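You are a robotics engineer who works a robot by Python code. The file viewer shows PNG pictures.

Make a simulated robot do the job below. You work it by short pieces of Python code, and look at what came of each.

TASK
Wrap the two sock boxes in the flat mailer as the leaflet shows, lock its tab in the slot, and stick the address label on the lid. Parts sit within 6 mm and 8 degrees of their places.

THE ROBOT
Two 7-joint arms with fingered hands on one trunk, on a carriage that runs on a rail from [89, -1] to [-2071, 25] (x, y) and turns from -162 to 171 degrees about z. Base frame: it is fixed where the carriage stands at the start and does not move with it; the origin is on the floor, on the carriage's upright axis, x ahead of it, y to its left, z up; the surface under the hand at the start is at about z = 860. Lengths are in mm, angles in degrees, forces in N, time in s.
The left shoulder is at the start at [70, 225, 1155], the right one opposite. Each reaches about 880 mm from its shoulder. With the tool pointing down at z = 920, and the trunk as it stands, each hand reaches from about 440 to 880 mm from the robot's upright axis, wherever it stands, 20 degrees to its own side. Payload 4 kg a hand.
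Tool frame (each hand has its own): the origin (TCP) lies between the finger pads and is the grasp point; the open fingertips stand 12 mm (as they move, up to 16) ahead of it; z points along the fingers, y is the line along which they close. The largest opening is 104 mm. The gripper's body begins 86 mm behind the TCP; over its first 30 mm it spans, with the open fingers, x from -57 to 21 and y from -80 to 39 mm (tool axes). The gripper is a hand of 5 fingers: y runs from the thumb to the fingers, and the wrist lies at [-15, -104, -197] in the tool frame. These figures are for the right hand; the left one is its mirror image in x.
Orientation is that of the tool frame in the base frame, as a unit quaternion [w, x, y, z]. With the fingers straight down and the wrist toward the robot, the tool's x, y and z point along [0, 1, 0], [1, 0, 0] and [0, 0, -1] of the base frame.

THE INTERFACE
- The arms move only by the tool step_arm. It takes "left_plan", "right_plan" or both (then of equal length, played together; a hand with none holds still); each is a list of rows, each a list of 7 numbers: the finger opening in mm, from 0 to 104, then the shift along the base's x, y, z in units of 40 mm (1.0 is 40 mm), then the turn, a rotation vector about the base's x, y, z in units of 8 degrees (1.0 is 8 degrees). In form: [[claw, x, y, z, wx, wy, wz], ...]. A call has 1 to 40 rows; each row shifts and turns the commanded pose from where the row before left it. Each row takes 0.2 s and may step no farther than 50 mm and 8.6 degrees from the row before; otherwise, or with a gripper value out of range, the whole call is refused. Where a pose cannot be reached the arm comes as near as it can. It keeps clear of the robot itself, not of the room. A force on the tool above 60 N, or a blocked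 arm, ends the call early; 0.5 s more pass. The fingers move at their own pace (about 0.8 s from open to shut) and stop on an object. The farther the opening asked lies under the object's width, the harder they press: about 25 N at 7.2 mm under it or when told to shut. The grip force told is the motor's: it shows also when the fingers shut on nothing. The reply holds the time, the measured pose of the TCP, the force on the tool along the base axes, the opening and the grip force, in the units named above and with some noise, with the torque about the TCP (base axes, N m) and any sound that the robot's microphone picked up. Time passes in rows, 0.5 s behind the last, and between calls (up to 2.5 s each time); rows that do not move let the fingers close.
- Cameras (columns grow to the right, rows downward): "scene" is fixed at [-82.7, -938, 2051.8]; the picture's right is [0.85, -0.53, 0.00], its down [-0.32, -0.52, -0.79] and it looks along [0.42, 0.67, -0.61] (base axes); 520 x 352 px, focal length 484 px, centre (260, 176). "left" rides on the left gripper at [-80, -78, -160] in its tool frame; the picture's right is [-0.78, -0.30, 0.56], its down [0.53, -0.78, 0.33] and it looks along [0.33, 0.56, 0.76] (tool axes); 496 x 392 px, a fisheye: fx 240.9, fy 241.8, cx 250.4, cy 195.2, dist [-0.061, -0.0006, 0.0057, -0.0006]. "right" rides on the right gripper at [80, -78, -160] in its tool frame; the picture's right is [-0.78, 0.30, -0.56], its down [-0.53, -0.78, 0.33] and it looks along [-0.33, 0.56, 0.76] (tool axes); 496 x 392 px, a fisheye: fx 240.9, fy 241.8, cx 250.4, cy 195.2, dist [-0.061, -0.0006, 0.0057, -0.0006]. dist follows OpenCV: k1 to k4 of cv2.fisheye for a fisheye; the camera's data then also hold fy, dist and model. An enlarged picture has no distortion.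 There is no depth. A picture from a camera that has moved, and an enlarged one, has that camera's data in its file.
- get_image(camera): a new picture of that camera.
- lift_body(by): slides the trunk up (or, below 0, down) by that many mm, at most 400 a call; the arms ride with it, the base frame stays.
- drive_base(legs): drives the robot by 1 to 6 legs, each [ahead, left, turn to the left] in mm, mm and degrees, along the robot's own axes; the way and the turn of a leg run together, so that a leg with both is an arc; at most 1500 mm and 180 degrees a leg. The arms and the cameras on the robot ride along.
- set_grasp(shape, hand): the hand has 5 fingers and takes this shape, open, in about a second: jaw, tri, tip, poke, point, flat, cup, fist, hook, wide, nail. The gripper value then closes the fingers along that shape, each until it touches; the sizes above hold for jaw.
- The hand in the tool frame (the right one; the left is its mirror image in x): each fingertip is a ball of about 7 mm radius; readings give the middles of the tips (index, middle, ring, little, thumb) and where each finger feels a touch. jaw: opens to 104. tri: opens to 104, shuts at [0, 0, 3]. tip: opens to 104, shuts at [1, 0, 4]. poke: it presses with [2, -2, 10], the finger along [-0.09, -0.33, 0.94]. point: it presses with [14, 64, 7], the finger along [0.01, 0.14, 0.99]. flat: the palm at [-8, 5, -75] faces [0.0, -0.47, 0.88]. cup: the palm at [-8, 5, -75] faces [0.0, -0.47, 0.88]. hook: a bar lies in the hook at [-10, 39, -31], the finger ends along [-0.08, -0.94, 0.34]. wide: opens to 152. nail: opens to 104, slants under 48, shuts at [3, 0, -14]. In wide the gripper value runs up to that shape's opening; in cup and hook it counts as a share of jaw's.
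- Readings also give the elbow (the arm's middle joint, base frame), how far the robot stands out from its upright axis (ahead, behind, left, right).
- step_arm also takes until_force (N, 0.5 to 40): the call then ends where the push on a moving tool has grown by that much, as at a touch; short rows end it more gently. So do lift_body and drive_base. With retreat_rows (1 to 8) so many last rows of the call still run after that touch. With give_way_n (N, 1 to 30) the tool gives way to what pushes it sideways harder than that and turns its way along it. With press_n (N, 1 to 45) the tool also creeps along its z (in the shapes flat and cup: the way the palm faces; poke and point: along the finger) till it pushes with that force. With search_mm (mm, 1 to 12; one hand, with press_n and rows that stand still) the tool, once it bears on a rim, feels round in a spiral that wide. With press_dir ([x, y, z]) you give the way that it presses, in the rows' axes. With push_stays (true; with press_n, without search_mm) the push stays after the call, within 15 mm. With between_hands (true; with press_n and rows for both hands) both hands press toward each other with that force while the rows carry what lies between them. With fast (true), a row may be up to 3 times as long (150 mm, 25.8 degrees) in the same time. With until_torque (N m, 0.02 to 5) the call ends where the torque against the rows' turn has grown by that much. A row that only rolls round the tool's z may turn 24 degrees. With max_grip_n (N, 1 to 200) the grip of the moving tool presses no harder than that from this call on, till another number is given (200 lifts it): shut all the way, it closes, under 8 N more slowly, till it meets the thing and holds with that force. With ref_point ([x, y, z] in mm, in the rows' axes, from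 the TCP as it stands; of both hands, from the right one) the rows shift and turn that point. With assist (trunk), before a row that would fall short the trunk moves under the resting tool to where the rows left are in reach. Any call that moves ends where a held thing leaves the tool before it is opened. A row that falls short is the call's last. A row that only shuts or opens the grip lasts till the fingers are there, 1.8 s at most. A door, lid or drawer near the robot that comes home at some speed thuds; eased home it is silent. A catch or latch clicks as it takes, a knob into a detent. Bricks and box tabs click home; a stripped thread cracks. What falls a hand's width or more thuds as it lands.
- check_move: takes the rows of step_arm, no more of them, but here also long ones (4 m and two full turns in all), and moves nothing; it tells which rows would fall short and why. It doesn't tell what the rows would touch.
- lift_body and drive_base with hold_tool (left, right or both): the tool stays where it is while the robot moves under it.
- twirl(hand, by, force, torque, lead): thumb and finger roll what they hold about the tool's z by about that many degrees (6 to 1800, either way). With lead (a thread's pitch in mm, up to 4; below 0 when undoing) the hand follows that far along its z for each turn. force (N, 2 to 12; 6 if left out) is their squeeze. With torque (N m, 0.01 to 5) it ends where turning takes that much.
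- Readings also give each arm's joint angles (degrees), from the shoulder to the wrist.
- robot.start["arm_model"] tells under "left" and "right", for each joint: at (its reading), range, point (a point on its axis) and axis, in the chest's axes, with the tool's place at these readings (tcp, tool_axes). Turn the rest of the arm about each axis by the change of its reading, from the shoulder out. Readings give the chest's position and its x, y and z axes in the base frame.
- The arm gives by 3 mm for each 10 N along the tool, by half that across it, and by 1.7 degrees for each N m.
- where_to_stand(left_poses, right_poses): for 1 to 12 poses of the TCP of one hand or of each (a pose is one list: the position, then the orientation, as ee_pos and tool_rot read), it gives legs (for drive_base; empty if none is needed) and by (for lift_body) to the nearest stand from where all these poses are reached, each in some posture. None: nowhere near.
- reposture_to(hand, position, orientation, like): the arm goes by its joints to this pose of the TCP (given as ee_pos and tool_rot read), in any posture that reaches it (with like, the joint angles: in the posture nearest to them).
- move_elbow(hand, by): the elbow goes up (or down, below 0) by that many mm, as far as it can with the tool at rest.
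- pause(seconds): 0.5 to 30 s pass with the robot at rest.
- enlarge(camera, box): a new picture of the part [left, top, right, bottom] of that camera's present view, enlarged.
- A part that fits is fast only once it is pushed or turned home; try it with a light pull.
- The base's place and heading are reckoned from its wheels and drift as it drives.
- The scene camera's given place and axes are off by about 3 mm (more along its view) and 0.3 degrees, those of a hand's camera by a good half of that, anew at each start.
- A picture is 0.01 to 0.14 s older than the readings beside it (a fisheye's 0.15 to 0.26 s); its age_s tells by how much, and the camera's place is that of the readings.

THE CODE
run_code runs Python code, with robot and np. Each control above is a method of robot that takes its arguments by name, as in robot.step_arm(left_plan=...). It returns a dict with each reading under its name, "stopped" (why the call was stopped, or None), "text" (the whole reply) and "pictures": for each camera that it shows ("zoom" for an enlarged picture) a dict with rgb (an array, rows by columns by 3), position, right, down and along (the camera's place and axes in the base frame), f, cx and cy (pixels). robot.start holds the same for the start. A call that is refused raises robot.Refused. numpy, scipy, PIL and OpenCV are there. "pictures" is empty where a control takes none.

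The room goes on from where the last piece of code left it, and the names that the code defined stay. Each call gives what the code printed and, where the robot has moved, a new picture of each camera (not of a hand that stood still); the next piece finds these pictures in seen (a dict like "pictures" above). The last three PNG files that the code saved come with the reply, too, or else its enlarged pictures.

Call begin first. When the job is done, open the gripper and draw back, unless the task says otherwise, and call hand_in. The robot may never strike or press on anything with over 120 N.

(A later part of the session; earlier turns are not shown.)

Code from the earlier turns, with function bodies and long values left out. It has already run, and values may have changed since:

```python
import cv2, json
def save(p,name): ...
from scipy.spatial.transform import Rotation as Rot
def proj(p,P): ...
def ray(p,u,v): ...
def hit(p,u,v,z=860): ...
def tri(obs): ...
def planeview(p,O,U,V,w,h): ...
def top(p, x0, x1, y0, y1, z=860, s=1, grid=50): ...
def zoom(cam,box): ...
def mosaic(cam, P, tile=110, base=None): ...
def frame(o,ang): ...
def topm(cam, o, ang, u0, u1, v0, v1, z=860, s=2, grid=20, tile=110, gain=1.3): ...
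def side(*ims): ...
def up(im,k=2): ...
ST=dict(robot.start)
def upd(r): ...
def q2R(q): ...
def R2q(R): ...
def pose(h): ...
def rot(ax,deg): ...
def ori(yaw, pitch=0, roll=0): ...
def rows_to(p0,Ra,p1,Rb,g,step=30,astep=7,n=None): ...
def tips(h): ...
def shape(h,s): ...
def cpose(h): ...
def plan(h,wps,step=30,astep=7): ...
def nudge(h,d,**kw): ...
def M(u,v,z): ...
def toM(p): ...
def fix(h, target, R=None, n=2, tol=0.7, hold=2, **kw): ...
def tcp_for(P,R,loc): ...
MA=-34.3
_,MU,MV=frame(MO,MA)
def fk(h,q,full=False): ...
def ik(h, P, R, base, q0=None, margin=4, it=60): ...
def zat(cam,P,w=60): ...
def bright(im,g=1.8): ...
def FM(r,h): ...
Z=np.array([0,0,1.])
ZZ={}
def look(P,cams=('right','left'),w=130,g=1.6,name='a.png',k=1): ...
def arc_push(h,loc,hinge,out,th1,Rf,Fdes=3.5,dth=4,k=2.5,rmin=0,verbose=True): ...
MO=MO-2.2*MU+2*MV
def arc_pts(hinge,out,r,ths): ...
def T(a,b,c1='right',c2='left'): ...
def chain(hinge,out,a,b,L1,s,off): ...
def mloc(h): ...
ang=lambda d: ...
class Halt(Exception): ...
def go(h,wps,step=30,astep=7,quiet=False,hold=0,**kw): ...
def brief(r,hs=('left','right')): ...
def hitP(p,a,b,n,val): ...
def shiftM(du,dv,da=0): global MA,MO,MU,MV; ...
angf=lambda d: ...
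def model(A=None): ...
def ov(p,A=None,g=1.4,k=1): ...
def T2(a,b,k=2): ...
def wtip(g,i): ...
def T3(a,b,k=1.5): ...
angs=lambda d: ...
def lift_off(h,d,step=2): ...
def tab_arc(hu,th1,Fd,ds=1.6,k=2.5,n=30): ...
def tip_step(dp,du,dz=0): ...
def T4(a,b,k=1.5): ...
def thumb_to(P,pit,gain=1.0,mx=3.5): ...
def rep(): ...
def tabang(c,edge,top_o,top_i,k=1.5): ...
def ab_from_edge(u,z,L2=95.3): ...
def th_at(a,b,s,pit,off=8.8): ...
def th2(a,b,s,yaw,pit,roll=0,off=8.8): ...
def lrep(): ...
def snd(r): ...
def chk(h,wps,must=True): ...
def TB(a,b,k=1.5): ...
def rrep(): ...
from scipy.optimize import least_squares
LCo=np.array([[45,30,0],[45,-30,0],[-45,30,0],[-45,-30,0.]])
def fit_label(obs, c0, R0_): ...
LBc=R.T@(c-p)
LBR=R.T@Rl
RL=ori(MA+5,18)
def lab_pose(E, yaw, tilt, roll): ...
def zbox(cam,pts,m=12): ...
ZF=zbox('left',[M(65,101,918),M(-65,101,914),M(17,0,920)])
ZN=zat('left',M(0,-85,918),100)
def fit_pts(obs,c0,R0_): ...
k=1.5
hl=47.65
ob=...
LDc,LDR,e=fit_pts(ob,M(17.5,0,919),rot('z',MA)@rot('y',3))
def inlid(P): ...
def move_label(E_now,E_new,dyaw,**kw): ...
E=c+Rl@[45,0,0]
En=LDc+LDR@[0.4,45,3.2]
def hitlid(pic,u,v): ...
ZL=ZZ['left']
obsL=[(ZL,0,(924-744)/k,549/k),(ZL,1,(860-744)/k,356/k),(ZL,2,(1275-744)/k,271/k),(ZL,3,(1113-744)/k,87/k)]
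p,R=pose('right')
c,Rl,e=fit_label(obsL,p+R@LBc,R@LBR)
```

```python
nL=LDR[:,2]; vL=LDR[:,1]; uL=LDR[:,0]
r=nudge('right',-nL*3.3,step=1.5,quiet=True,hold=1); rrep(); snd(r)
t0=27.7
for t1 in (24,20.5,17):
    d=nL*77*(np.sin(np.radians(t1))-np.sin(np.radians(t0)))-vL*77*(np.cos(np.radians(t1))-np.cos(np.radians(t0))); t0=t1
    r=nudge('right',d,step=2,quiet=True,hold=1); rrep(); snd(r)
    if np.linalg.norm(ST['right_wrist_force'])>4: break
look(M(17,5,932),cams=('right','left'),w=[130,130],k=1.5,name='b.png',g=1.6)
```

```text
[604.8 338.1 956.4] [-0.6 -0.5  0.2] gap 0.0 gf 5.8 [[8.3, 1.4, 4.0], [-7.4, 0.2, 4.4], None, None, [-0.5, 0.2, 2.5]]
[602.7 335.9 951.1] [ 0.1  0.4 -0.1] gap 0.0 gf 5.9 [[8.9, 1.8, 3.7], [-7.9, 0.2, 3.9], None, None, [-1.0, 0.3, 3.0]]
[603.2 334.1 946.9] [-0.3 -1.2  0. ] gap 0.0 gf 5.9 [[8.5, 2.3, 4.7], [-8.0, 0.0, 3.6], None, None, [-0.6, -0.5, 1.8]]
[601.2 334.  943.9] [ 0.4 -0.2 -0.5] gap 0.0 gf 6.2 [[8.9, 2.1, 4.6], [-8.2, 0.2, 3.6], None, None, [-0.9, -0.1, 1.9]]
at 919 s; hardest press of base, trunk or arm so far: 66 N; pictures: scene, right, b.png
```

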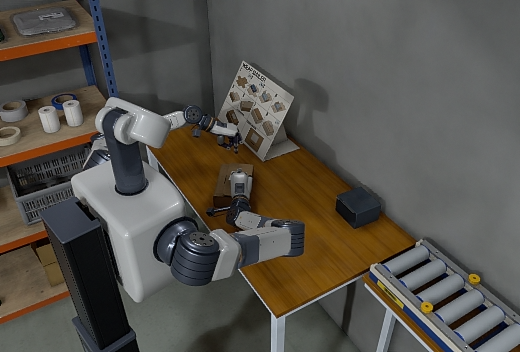

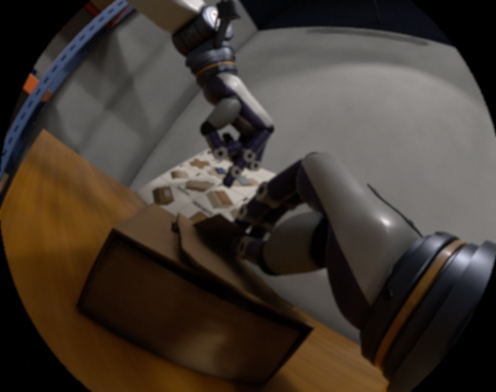

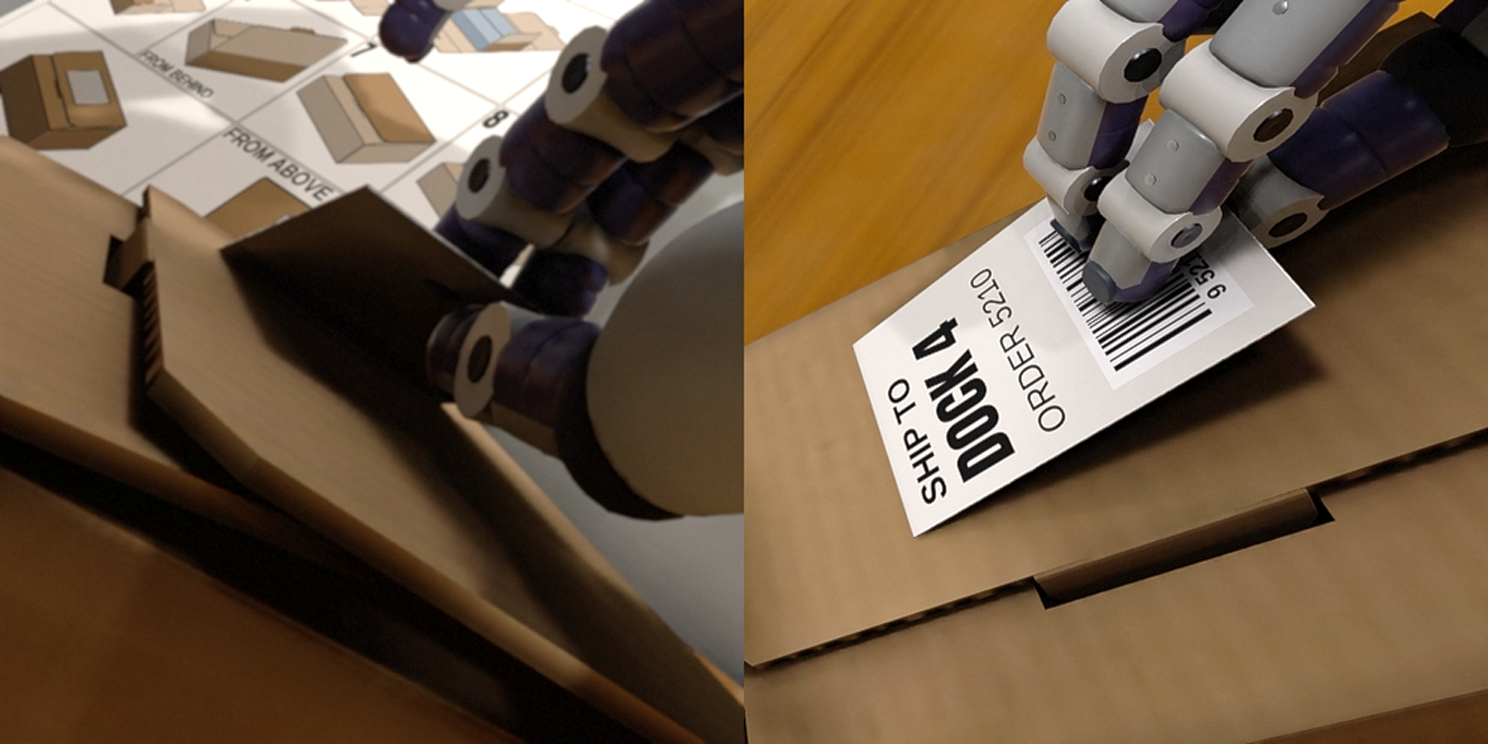

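```python
ZL=ZZ['left']
obsL=[(ZL,0,(915-744)/k,536/k),(ZL,1,(853-744)/k,345/k),(ZL,2,(1315-744)/k,306/k),(ZL,3,(1150-744)/k,120/k)]
p,R=pose('right'); c,Rl,e=fit_label(obsL,p+R@LBc,R@LBR); print(e)
for i in range(4): print(inlid(c+Rl@LCo[i]).round(1))
print('on lid',hitlid(ZL,(915-744)/k,536/k).round(1),hitlid(ZL,(853-744)/k,345/k).round(1))
print('tab',hitlid(ZL,(1032-744)/k,576/k).round(1),hitlid(ZL,(1307-744)/k,488/k).round(1))
print(toM(tips('left')).round(1), toM(tips('right')).round(1))
pkl=mloc('left')[0]; print(pkl)
def LP(u,v,h): return LDc+LDR@[u,v,h]
chk('left',[(tcp_for(LP(0,50,45),RL,pkl),RL),(tcp_for(LP(0,33,22),RL,pkl),RL),(tcp_for(LP(0,33,8),RL,pkl),RL)])
```

```text
[0.  0.1 0.1 0.1]
[-29.3  45.7  -1. ]
[30.7 45.3 -0.4]
[-30.1 -40.3  25.7]
[ 29.9 -40.6  26.3]
on lid [-30.   45.4   0. ] [30.3 45.3  0. ]
tab [-47.   25.2  -0. ] [-47.1 -25.1   0. ]
[[   0.4   84.5  988.4]
 [ -18.    93.9 1035. ]
 [ -24.8  109.8 1041.4]
 [ -30.1  121.3 1047. ]
 [ -13.9   79.6 1029.7]] [[ 12.  -19.1 947.9]
 [ 29.4 -18.8 946.7]
 [ 48.8 -83.4 972.1]
 [ 61.  -88.3 973. ]
 [ 20.3 -24.8 937.3]]
[-2.4 -1.4  2.4]
every row is in reach
at 919 s; hardest press of base, trunk or arm so far: 66 N; pictures: scene
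```

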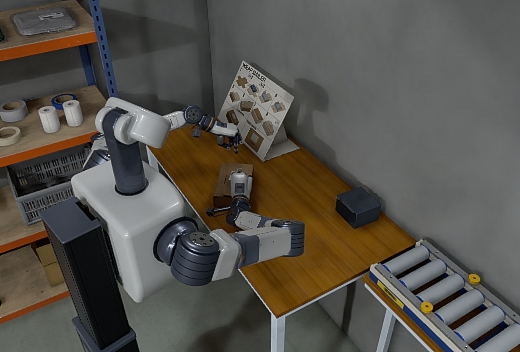

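```python
r=go('left',[(tcp_for(LP(0,55,50),RL,pkl),RL),(tcp_for(LP(0,34,22),RL,pkl),RL)],step=8,quiet=True,hold=2,until_force=4)
fix('left',tcp_for(LP(0,34,22),RL,pkl),RL)
print(inlid(tips('left')[0]).round(1))
r=nudge('left',-Z*14,step=1.5,until_force=1.5); print(inlid(tips('left')[0]).round(1)); snd(r)
look(M(17,15,928),cams=('right','left'),w=[130,150],k=1.5,name='b.png',g=1.6)
```

```text
[ 0.6 33.8 21.7]
t 926.0 stopped: stopped in row 9 (left hand): the force on the tool changed by as much as was asked; the commanded pose now lies on the row's line, as far along as the tool got
  left M [ 20.1  36.7 936.1] F(uvz) [-0.2 -0.1  0.4] gap 0.2 gf 0.0 q [ 39.  59. -45.  92.  91. -38. -31.] elb [ 193.  534. 1103.]
  | left_touch: [[-5.0, 3.3, 11.4], -, -, -, -]
  | right_touch: [[9.1, 1.8, 4.6], [-8.4, -0.7, 2.9], -, -, [-1.1, 0.0, 2.5]]
[ 3.4 35.1 14.3]
at 926 s; hardest press of base, trunk or arm so far: 66 N; pictures: scene, left, b.png
```

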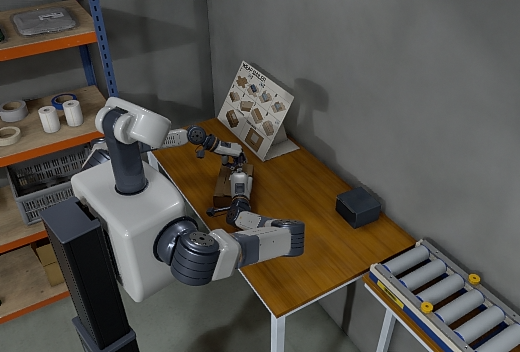

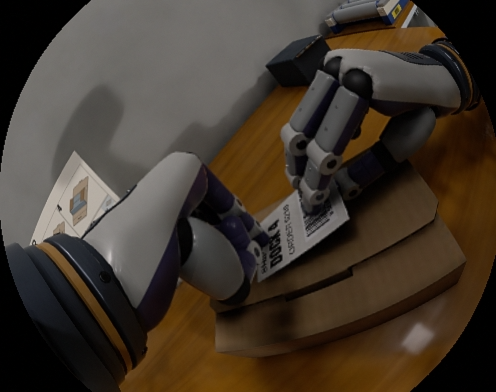

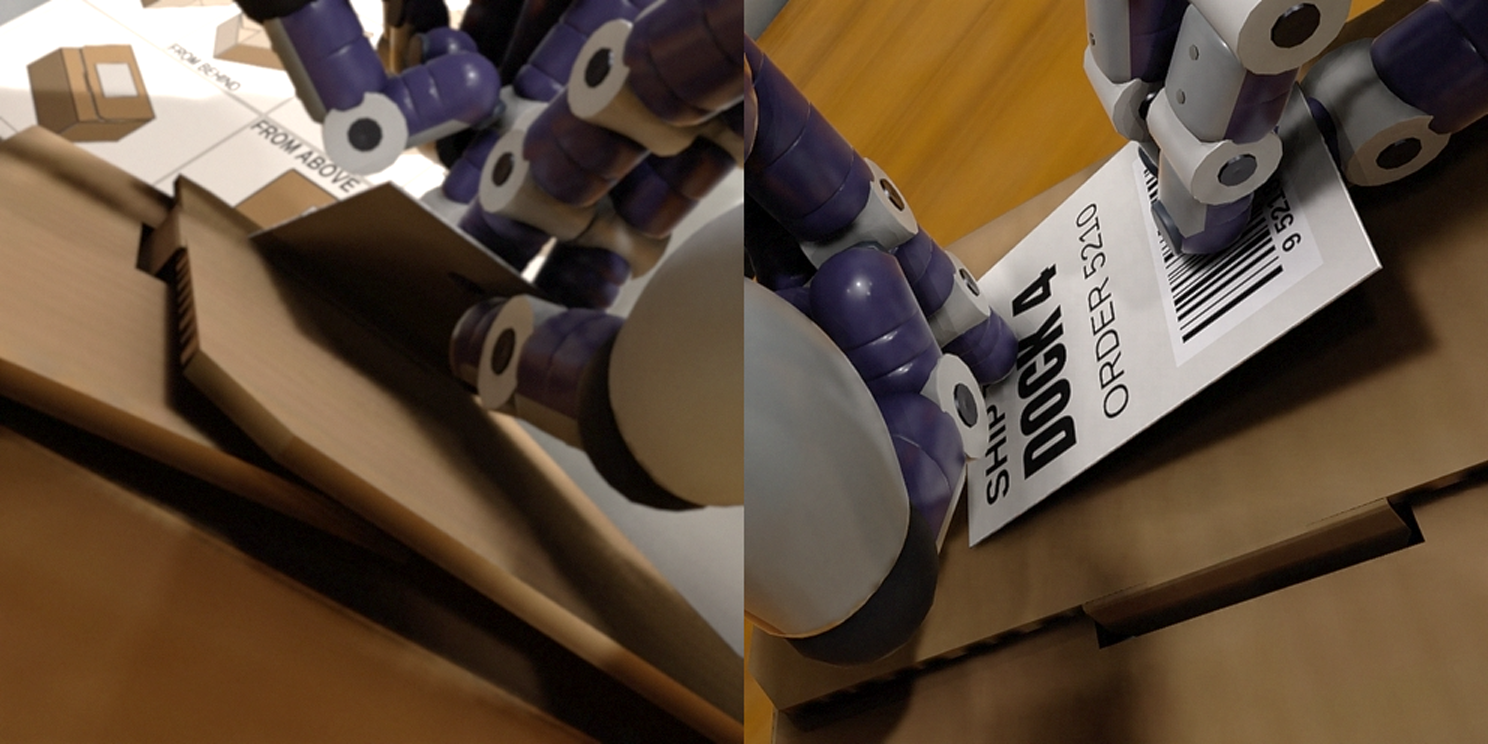

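```python
r=go('left',[(None,None)],hold=4,press_n=2.5,press_dir=[0,0,-1],push_stays=True); print(inlid(tips('left')[0]).round(1))
p,R=cpose('right')
r=go('right',[(p+Z*1.5,R,7)],step=2,hold=4); snd(r)
print([inlid(t).round(1) for t in tips('right')[[0,1,4]]], inlid(tips('left')[0]).round(1))
look(M(17,15,928),cams=('right','left'),w=[130,150],k=1.5,name='b.png',g=1.6)
```

```text
t 927.2 stopped: None
  left M [ 19.7  36.4 935.7] F(uvz) [-0.2  0.2  2.1] gap 0.2 gf 0.1 q [ 39.  59. -45.  92.  92. -38. -31.] elb [ 193.  533. 1103.]
  | left_touch: [[-5.0, 4.2, 11.1], -, -, -, -]
  | right_touch: [[9.1, 1.6, 4.8], [-7.6, 0.1, 4.2], -, -, [-0.9, -1.4, 1.7]]
[ 3.  34.8 13.9]
t 928.4 stopped: None
  right M [ 20.4 -24.3 943.5] F(uvz) [-0.2 -0.3 -0.5] gap 7.4 gf 0.0 q [  66.    1. -112.   75.  -60.  -50.  135.] elb [ 490. -145. 1093.]
  | left_touch: [[-4.5, 3.4, 11.2], -, -, -, -]
  | right_touch: [-, -, -, -, [-1.3, -5.8, 1.0]]
[array([ -7.5, -15.6,  31.5]), array([  9.9, -16.7,  31.6]), array([  2.2, -27.3,  11.6])] [ 1.7 34.4  9.9]
at 928 s; hardest press of base, trunk or arm so far: 66 N; pictures: scene, right, b.png
```

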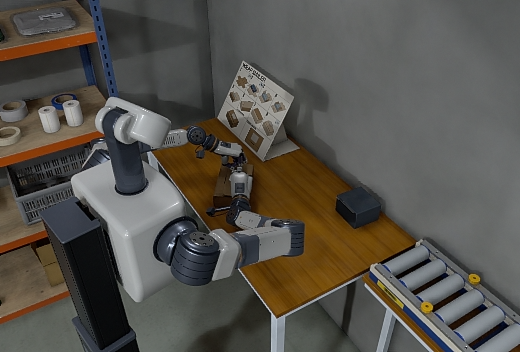

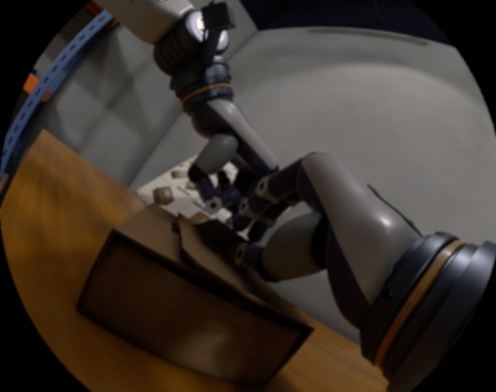

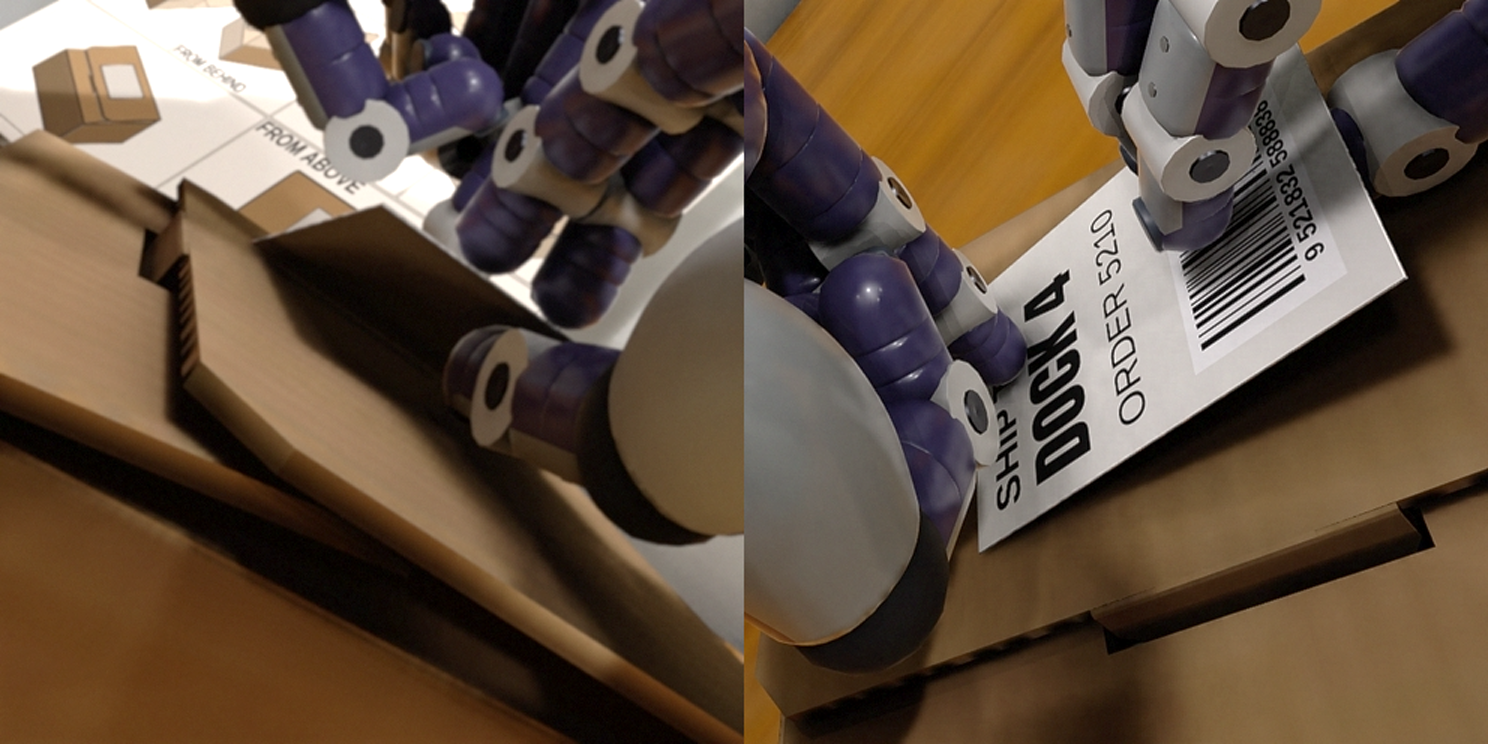

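```python
ZL=ZZ['left']; print('before',hitlid(ZL,(980-744)/k,551/k).round(1),hitlid(ZL,(1089-744)/k,611/k).round(1))
r=nudge('right',-vL*10,step=2,quiet=True,hold=1); rrep(); snd(r)
look(M(17,15,928),cams=('right','left'),w=[130,150],k=1.5,name='b.png',g=1.6)
```

```text
before [-30.8  45.1  -0. ] [-47.9  24.4   0. ]
[596.  326.6 944.3] [-0.6 -0.3 -0.7] gap 6.3 gf 0.2 [None, None, None, None, [-1.2, -4.0, 1.1]]
at 930 s; hardest press of base, trunk or arm so far: 66 N; pictures: scene, right, b.png
```

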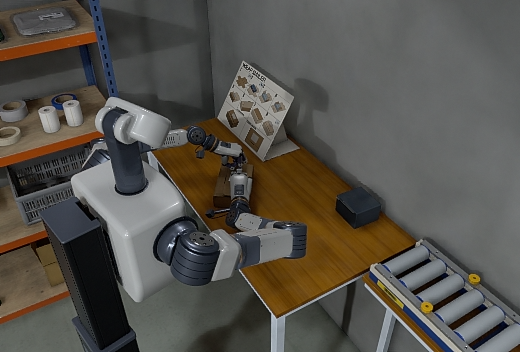

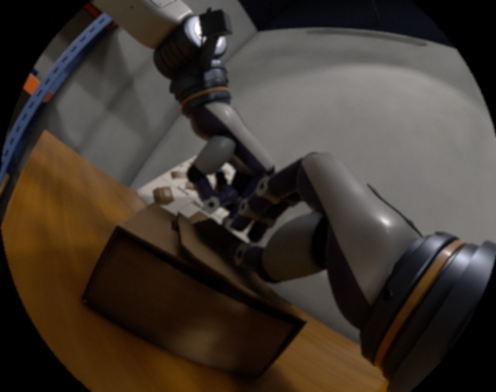

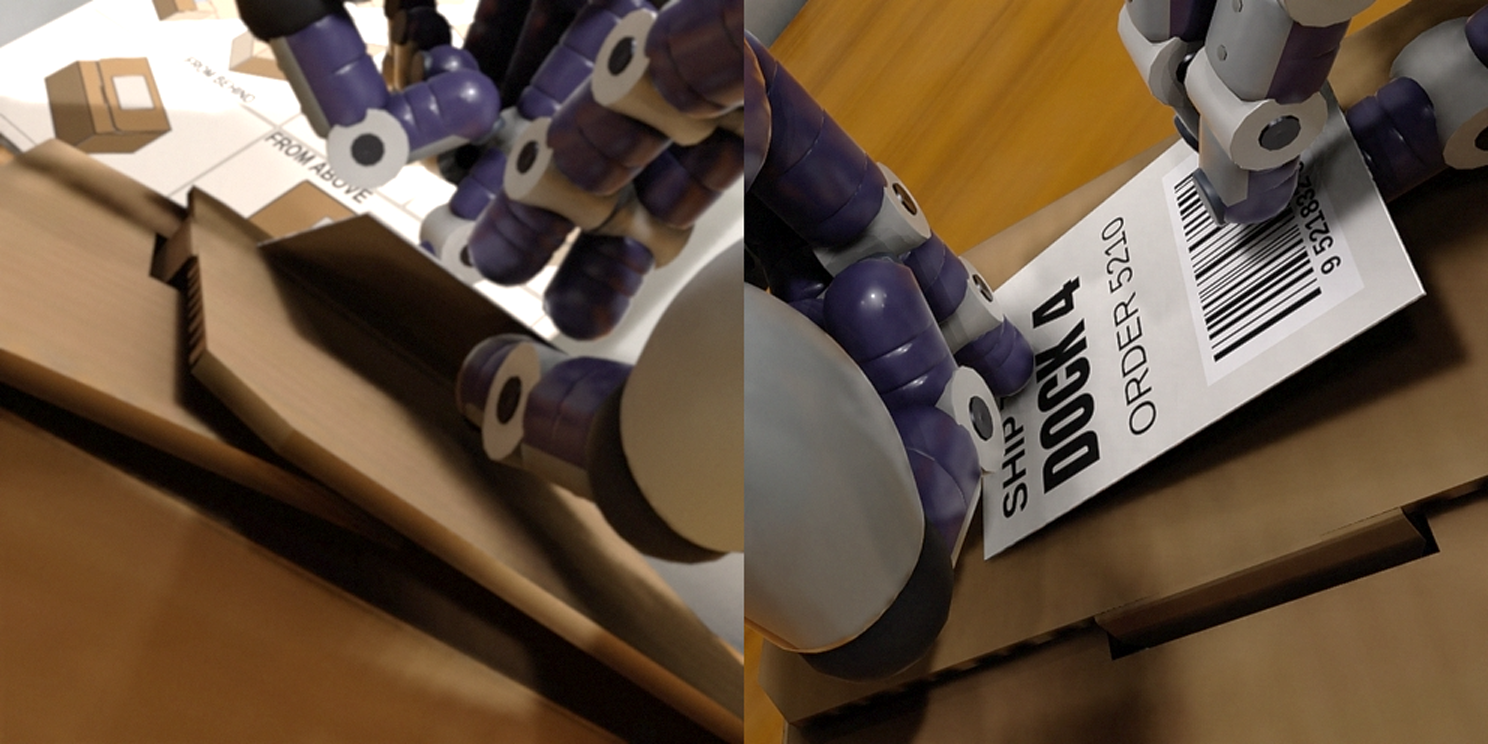

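```python
ZL=ZZ['left']; print('now',hitlid(ZL,(985-744)/k,559/k).round(1),hitlid(ZL,(1093-744)/k,618/k).round(1))
for i in range(4):
    try: r=nudge('right',-vL*5-Z*(0.5 if i<2 else 0),step=1.5,quiet=True)
    except Halt as e:
        if 'held thing' not in str(e): raise
    rrep(); snd(r)
go('right',[(None,None)],hold=2,quiet=True)
look(M(17,5,922),cams=('right','left'),w=[130,170],k=1.5,name='b.png',g=1.6)
```

```text
now [-31.4  44.9   0. ] [-48.2  24.4   0. ]
[592.7 321.9 943.7] [0.4 1.1 0.2] gap 5.5 gf 0.1 [None, None, None, None, [-0.4, -4.1, 1.7]]
[589.4 317.2 944. ] [ 0.8  0.  -0.3] gap 4.5 gf 0.1 [None, None, None, None, [-1.0, -4.0, 4.1]]
[587.1 313.1 943.7] [0.  0.5 0.8] gap 6.4 gf 0.1 None
[583.2 310.4 944. ] [-0.2  0.4  0. ] gap 6.6 gf 0.0 None
at 936 s; hardest press of base, trunk or arm so far: 66 N; pictures: scene, right, left, b.png
```

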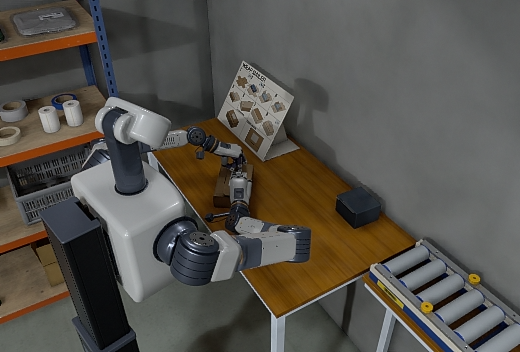

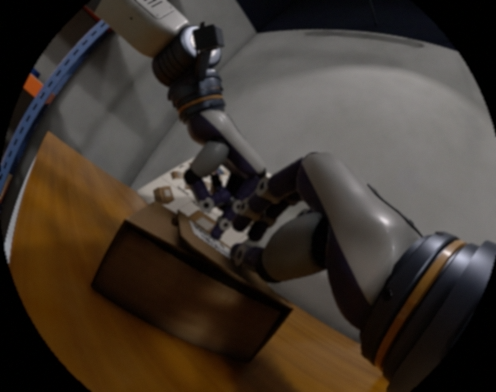

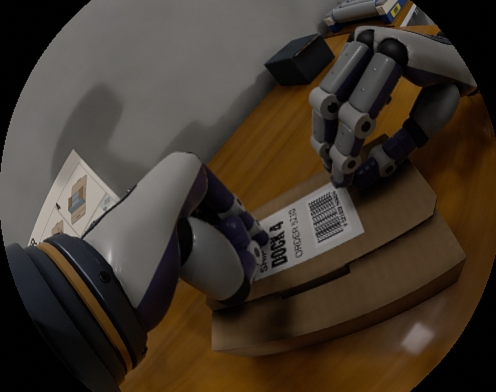

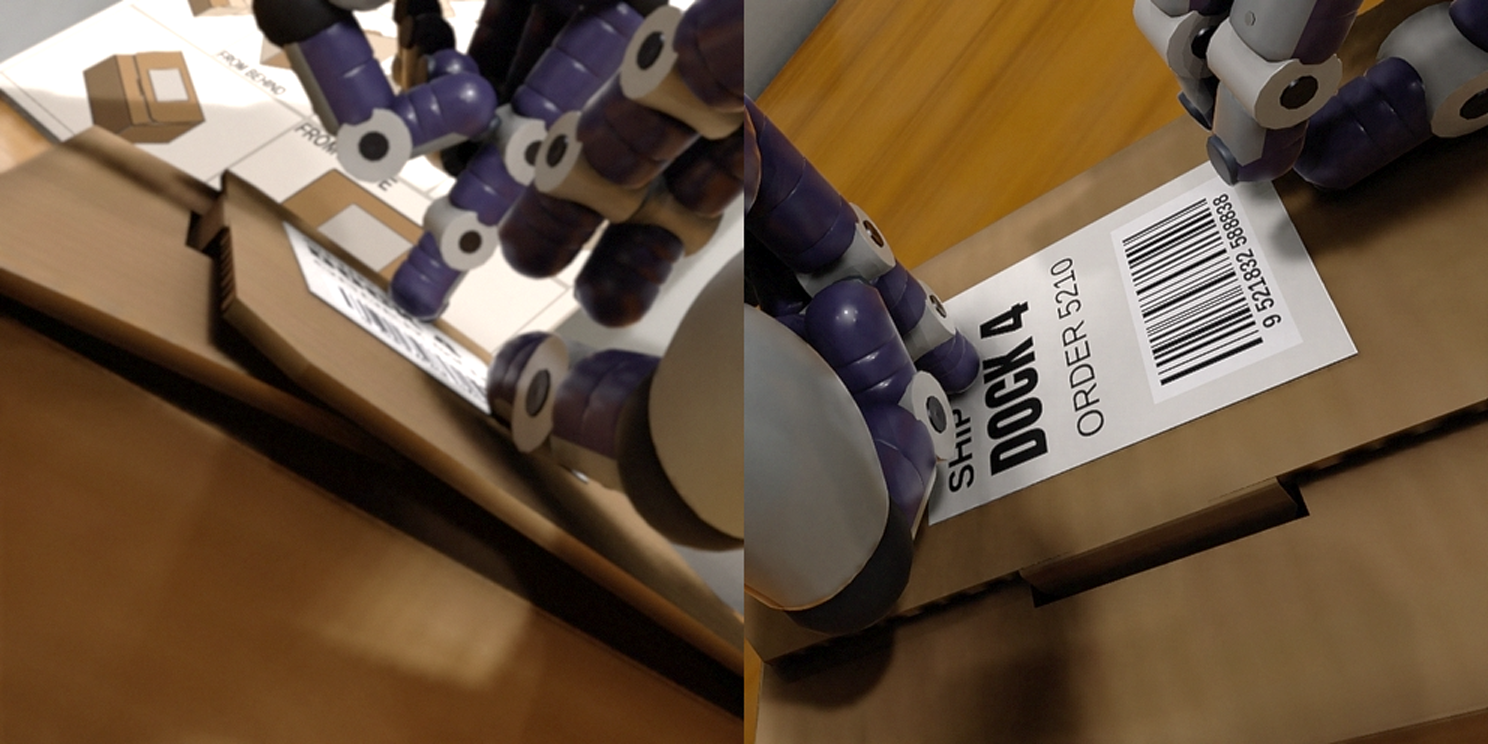

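```python
ZL=ZZ['left']
for n,px in [('farL',(929,524)),('nearL',(1357,353)),('tab far',(1019,571)),('tab near',(1277,477))]: print(n,hitlid(ZL,(px[0]-744)/k,px[1]/k).round(1))
p,R=cpose('right')
r=go('right',[(p+Z*25-vL*5,R),(p+Z*90-vL*70,ori(MA+90,45))],step=12,astep=4,quiet=True); print(r['right_elbow'])
r=go('left',[(None,None)],hold=6,press_n=7,press_dir=[0,0,-1],push_stays=True); snd(r); print(inlid(tips('left')[0]).round(1))
look(M(17,5,922),cams=('right','left'),w=[130,170],k=1.5,name='b.png',g=1.6)
```

```text
farL [-31.8  44.1   0. ]
nearL [-32.4 -45.1   0. ]
tab far [-48.2  23.7   0. ]
tab near [-48.1 -25.8   0. ]
[527.7, -214.9, 1189.8]
t 940.8 stopped: None
  left M [ 20.4  37.1 929.9] F(uvz) [-1.1 -0.1  5.9] gap 0.2 gf 0.1 q [ 39.  59. -45.  91.  92. -38. -32.] elb [ 194.  534. 1100.]
  | left_touch: [[-4.5, 2.8, 8.9], -, -, -, -]
[ 1.6 35.1  7.2]
at 941 s; hardest press of base, trunk or arm so far: 66 N; pictures: scene, right, b.png
```

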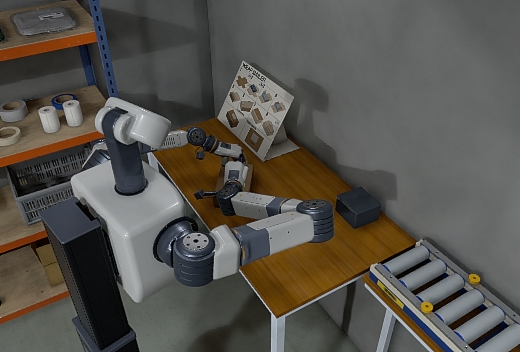

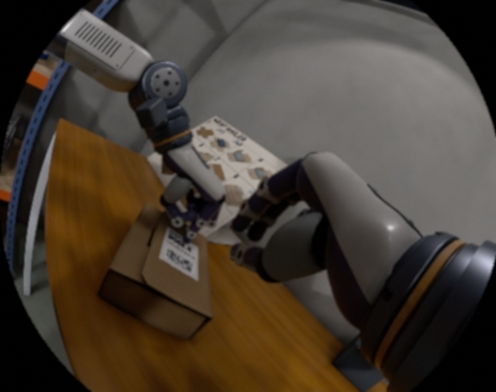

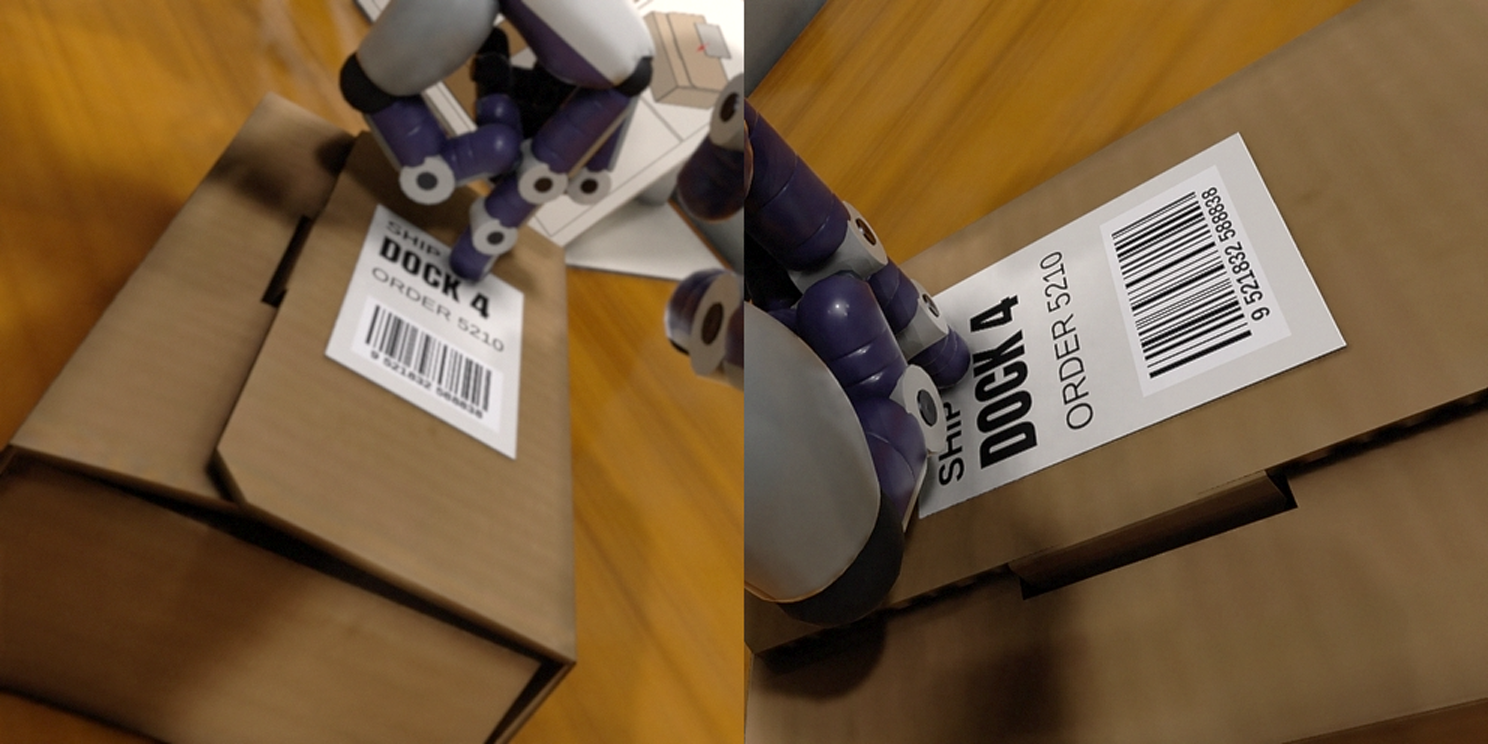

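```python
lift_off('left',Z*14)
def dab(u,v,n=10):
    go('left',[(tcp_for(LP(u,v,16),RL,pkl),RL)],step=12,quiet=True,hold=1)
    nudge('left',-Z*12,step=2,quiet=True,until_force=2)
    r=go('left',[(None,None)],hold=8,quiet=True,press_n=n,press_dir=[0,0,-1]); snd(r)
    print((u,v),inlid(tips('left')[0]).round(1),np.round(ST['left_wrist_force'],1))
    try: nudge('left',Z*14,step=4,quiet=True)
    except Halt as e:
        if 'held thing' not in str(e): raise
        nudge('left',Z*8,step=4,quiet=True)
chk('left',[(tcp_for(LP(u,v,12),RL,pkl),RL) for u,v in [(-3,0),(-24,-35),(17,-35),(17,35),(-24,35)]])
dab(-3,0,12)
look(M(17,5,922),cams=('right','left'),w=[130,170],k=1.5,name='b.png',g=1.6)
```

```text
t 942.6 stopped: None
  left M [ 19.4  37.6 939.9] F(uvz) [ 0.1 -0.9  0. ] gap 0.2 gf 0.0 q [ 40.  60. -45.  92.  91. -39. -30.] elb [ 191.  535. 1104.]
every row is in reach
(-3, 0) [-2.7  0.2  6.3] [-2.8  2.  11.3]
at 948 s; hardest press of base, trunk or arm so far: 66 N; pictures: scene, left, b.png
```

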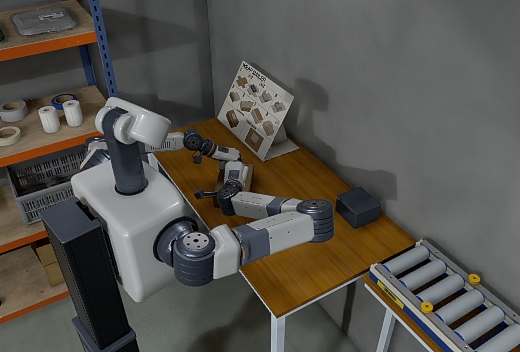

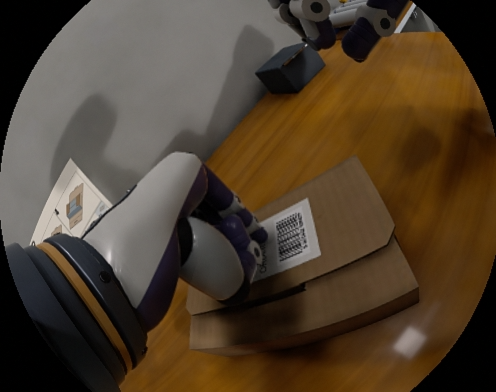

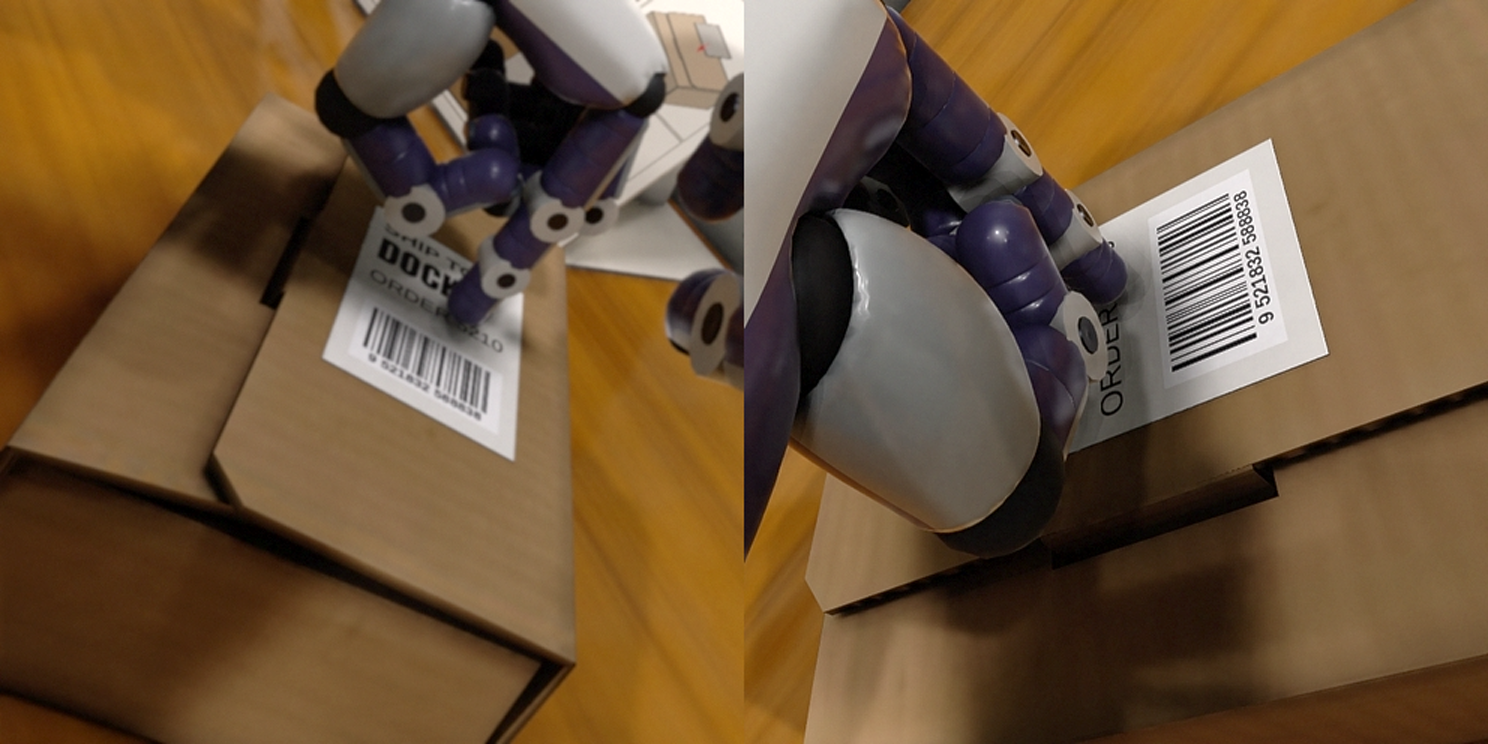

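```python
w=[(M(60,-150,1050),ori(MA+90,25),40)]
chk('right',w); r=go('right',w,step=20,astep=5,quiet=True); print(r['right_elbow'])
for u,v in [(-3,-34),(-24,-36),(18,-36),(18,0),(18,36),(-24,36),(-24,0)]: dab(u,v,10)
w=[(tcp_for(LP(-10,60,70),RL,pkl),RL),(tcp_for(LP(-10,95,85),RL,pkl),RL)]
chk('left',w); r=go('left',w,step=15,quiet=True,hold=2)
look(M(17,0,920),cams=('right','left'),w=[150,150],k=1.5,name='b.png',g=1.6)
```

```text
every row is in reach
[522.9, -236.6, 1296.1]
(-3, -34) [ -1.  -33.2   6.5] [ 4.3 -1.6  9.5]
(-24, -36) [-23.9 -36.4   4.6] [-2.7  1.9  9.4]
(18, -36) [ 21.  -36.7   8.9] [-1.2  0.4  9.9]
(18, 0) [20.1 -0.4  8.4] [ 0.6 -0.2  9.8]
(18, 36) [21.9 37.3  8.2] [0.8 0.3 9.5]
(-24, 36) [-24.4  37.7   2.6] [-3.3  2.5 11.2]
(-24, 0) [-23.    0.1   3.7] [-3.2  2.  10.7]
every row is in reach
at 992 s; hardest press of base, trunk or arm so far: 66 N; pictures: scene, right, left, b.png
```

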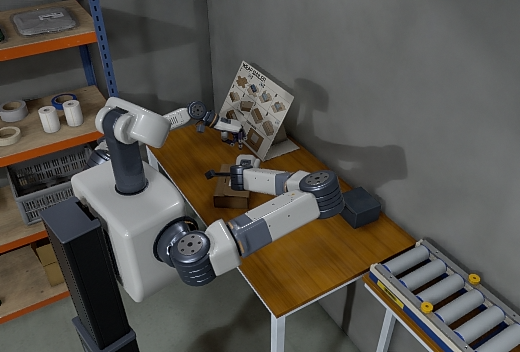

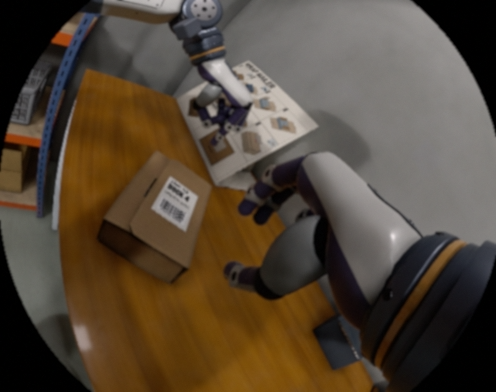

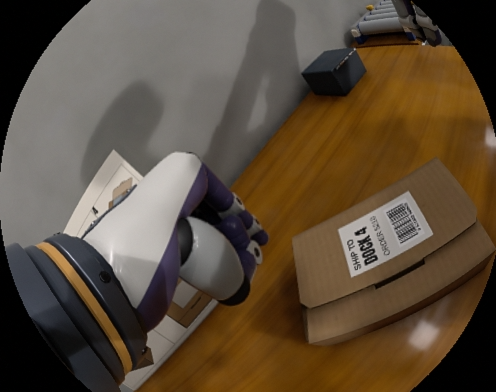

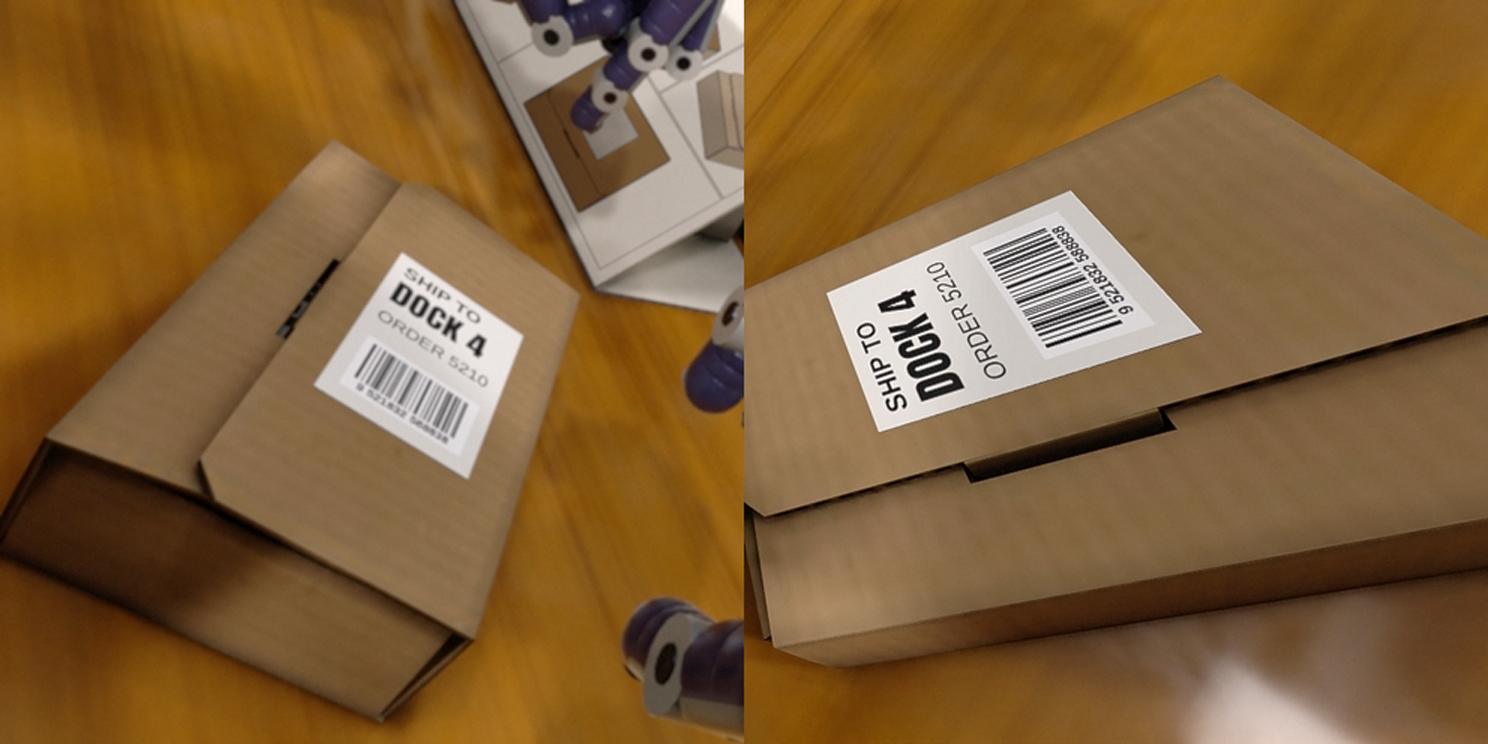

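```python
ZL=ZZ['left']; ZR=ZZ['right']
ZF=zat('left',M(-15,95,905),110); ZN2=zat('right',M(0,-101,895),110)
save(up(bright(side(ZN2,ZF),1.8),1.5),'a.png')
Lf=lambda x,y:((x-744)/k,y/k)
ob=[(ZL,(hl+0.7,-101,-0.4),*Lf(1218,75)),(ZL,(-hl,91,0),*Lf(764,516)),(ZL,(-hl,25,0),*Lf(962,463)),(ZL,(-hl,-25,0),*Lf(1160,407)),
    (ZR,(hl+0.7,-101,-0.4),476/k,639/k),(ZR,(hl+0.7,101,-0.4),580/k,295/k),(ZR,(-hl,-91,0),200/k,461/k),(ZR,(-hl+10,-101,0),216/k,499/k),(ZR,(-hl,91,0),403/k,181/k)]
for o_,pic,pts in [(ob[:4],ZL,[Lf(879,432),Lf(827,293),Lf(1202,331),Lf(1070,190)]),(ob[4:],ZR,[(401/k,251/k),(523/k,336/k),(314/k,385/k),(469/k,479/k)])]:
    LDc,LDR,e=fit_pts(o_,M(17.5,0,919),rot('z',MA)@rot('y',3))
    print(toM(LDc).round(1),(Rot.from_matrix(LDR).as_euler('ZYX',degrees=True)-[MA,0,0]).round(2),e)
    Q=np.array([hitlid(pic,*q) for q in pts]); print(Q.round(1).tolist(),Q.mean(0).round(1))
```

```text
[ 17.1  -0.6 920.9] [-0.6  3.6  0.1] [0.1 0.3 0.5 0.3]
[[-31.8, 44.8, 0.0], [28.4, 44.6, -0.0], [-31.9, -44.8, 0.0], [28.3, -45.1, -0.0]] [-1.7 -0.1 -0. ]
[ 17.8  -0.1 919.5] [0.1 2.6 0.1] [0.2 0.2 0.7 0.6 0.2]
[[-32.4, 46.8, -0.0], [28.5, 45.5, -0.0], [-32.6, -43.4, 0.0], [28.2, -43.8, -0.0]] [-2.1  1.3 -0. ]
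at 992 s; hardest press of base, trunk or arm so far: 66 N; pictures: a.png
```

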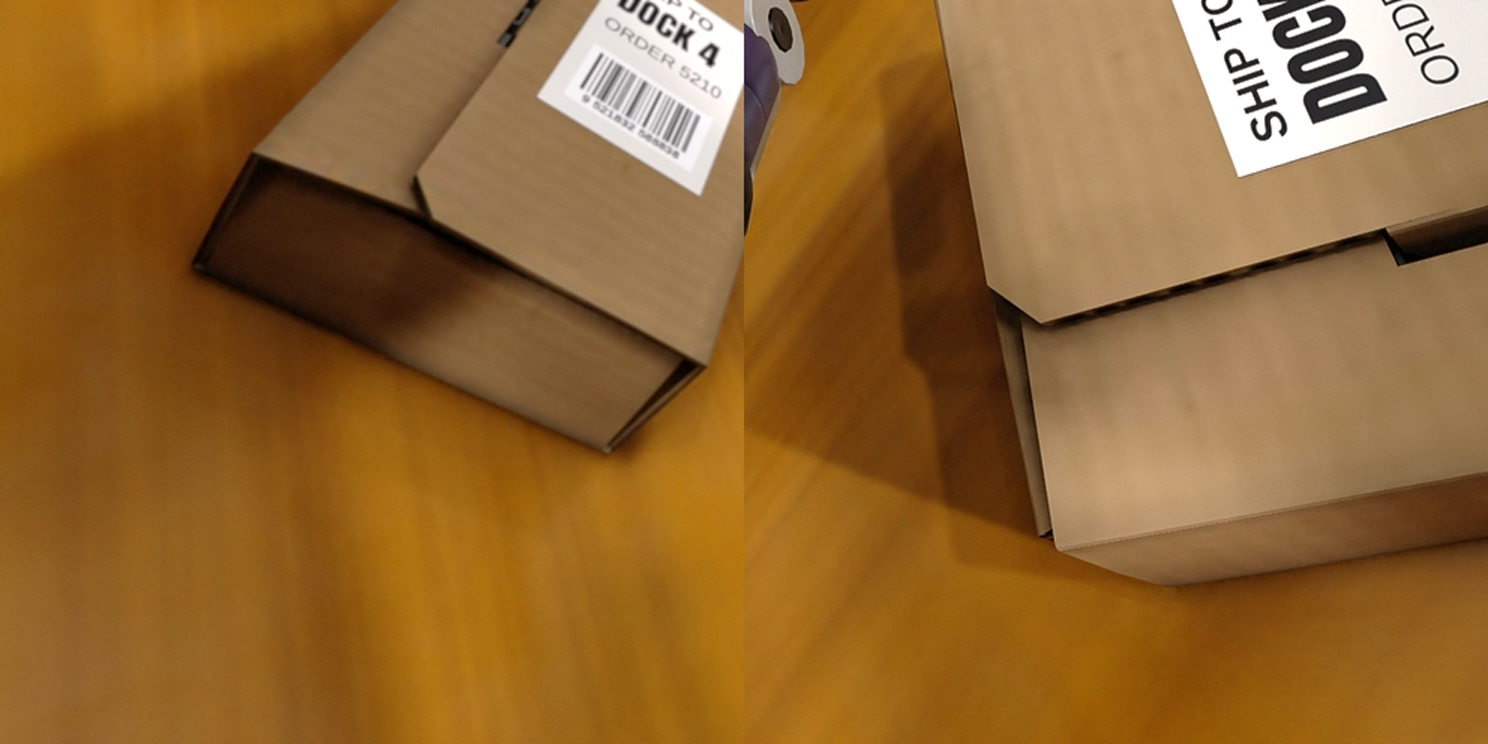

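```python
def onv(pic,u,v,vv):
    d=ray(pic,u,v); o=toM(np.array(pic['position'])); dm=np.array([d@MU,d@MV,d[2]]); return (o+dm*(vv-o[1])/dm[1]).round(1)
print('near end, all on the plane of the side edges')
vv=toM(hit(ZN2,610/k,452/k,860))[1]; print(vv,toM(hit(ZN2,192/k,267/k,860)).round(1))
for n,px in [('front top',(254,152)),('front bottom',(192,267)),('panel edge',(425,212)),('lid chamf',(434,217)),('back top',(708,365)),('back bottom',(610,452))]:
    print(n,onv(ZN2,px[0]/k,px[1]/k,vv))
print('near wall top',toM(hit(ZN2,686/k,356/k,909.5)).round(1),toM(hit(ZN2,262/k,172/k,909.5)).round(1))
print('far end')
for n,px,z in [('panel corner',(1057,550),914.5),('front bottom',(1165,587),860),('wall top front',(1039,538),910.5),('wall top mid',(996,310),910.5),('wall top back',(940,25),910.5)]:
    print(n,toM(hit(ZF,(px[0]-744)/k,px[1]/k,z)).round(1))
```

```text
near end, all on the plane of the side edges
-101.98556305825896 [ -64.1 -102.   860. ]
front top [ -63.8 -102.   914.6]
front bottom [ -64.1 -102.   860. ]
panel edge [ -22.4 -102.   923.1]
lid chamf [ -19.9 -102.   922.9]
back top [  65.6 -102.   918.3]
back bottom [  63.9 -102.   860. ]
near wall top [ 61.4 -95.8 909.5] [ -60.  -102.3  909.5]
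far end
panel corner [-63.5 101.5 914.5]
front bottom [-63.6 102.8 860. ]
wall top front [-60.5 106.3 910.5]
wall top mid [-19.8 105.6 910.5]
wall top back [ 52.5 104.9 910.5]
at 992 s; hardest press of base, trunk or arm so far: 66 N; pictures: none, as the robot has not moved
```

```python
w=[(M(75,-150,1000),ori(MA+90,45),40),(M(80,-135,950),ori(MA+90,58),40)]
chk('right',w); r=go('right',w,step=12,astep=4,quiet=True,hold=2); print(r['right_elbow'])
ZE=zat('right',M(0,-101,895),190); print(toM(np.array(ZE['position'])))
# rectified view of the plane of the side edges
s=6; uu,zz=np.meshgrid(np.arange(-80,80,1/s),np.arange(935,850,-1/s))
P=MO+uu[...,None]*MU-102*MV+zz[...,None]*Z
im=np.clip(mosaic('right',P,90)*2.2,0,255).astype(np.uint8)
for z in range(860,931,10):
    y=int((935-z)*s); cv2.putText(im,str(z),(2,y+4),0,.4,(255,255,0),1)
    for u in range(-70,71,10): cv2.circle(im,(int((u+80)*s),y),1,(0,255,255),-1)
save(up(im,1.4),'a.png')
```

```text
every row is in reach
[490.2, -271.7, 1086.5]
[  -0.4 -312.4  968.5]
at 995 s; hardest press of base, trunk or arm so far: 66 N; pictures: scene, right, a.png
```

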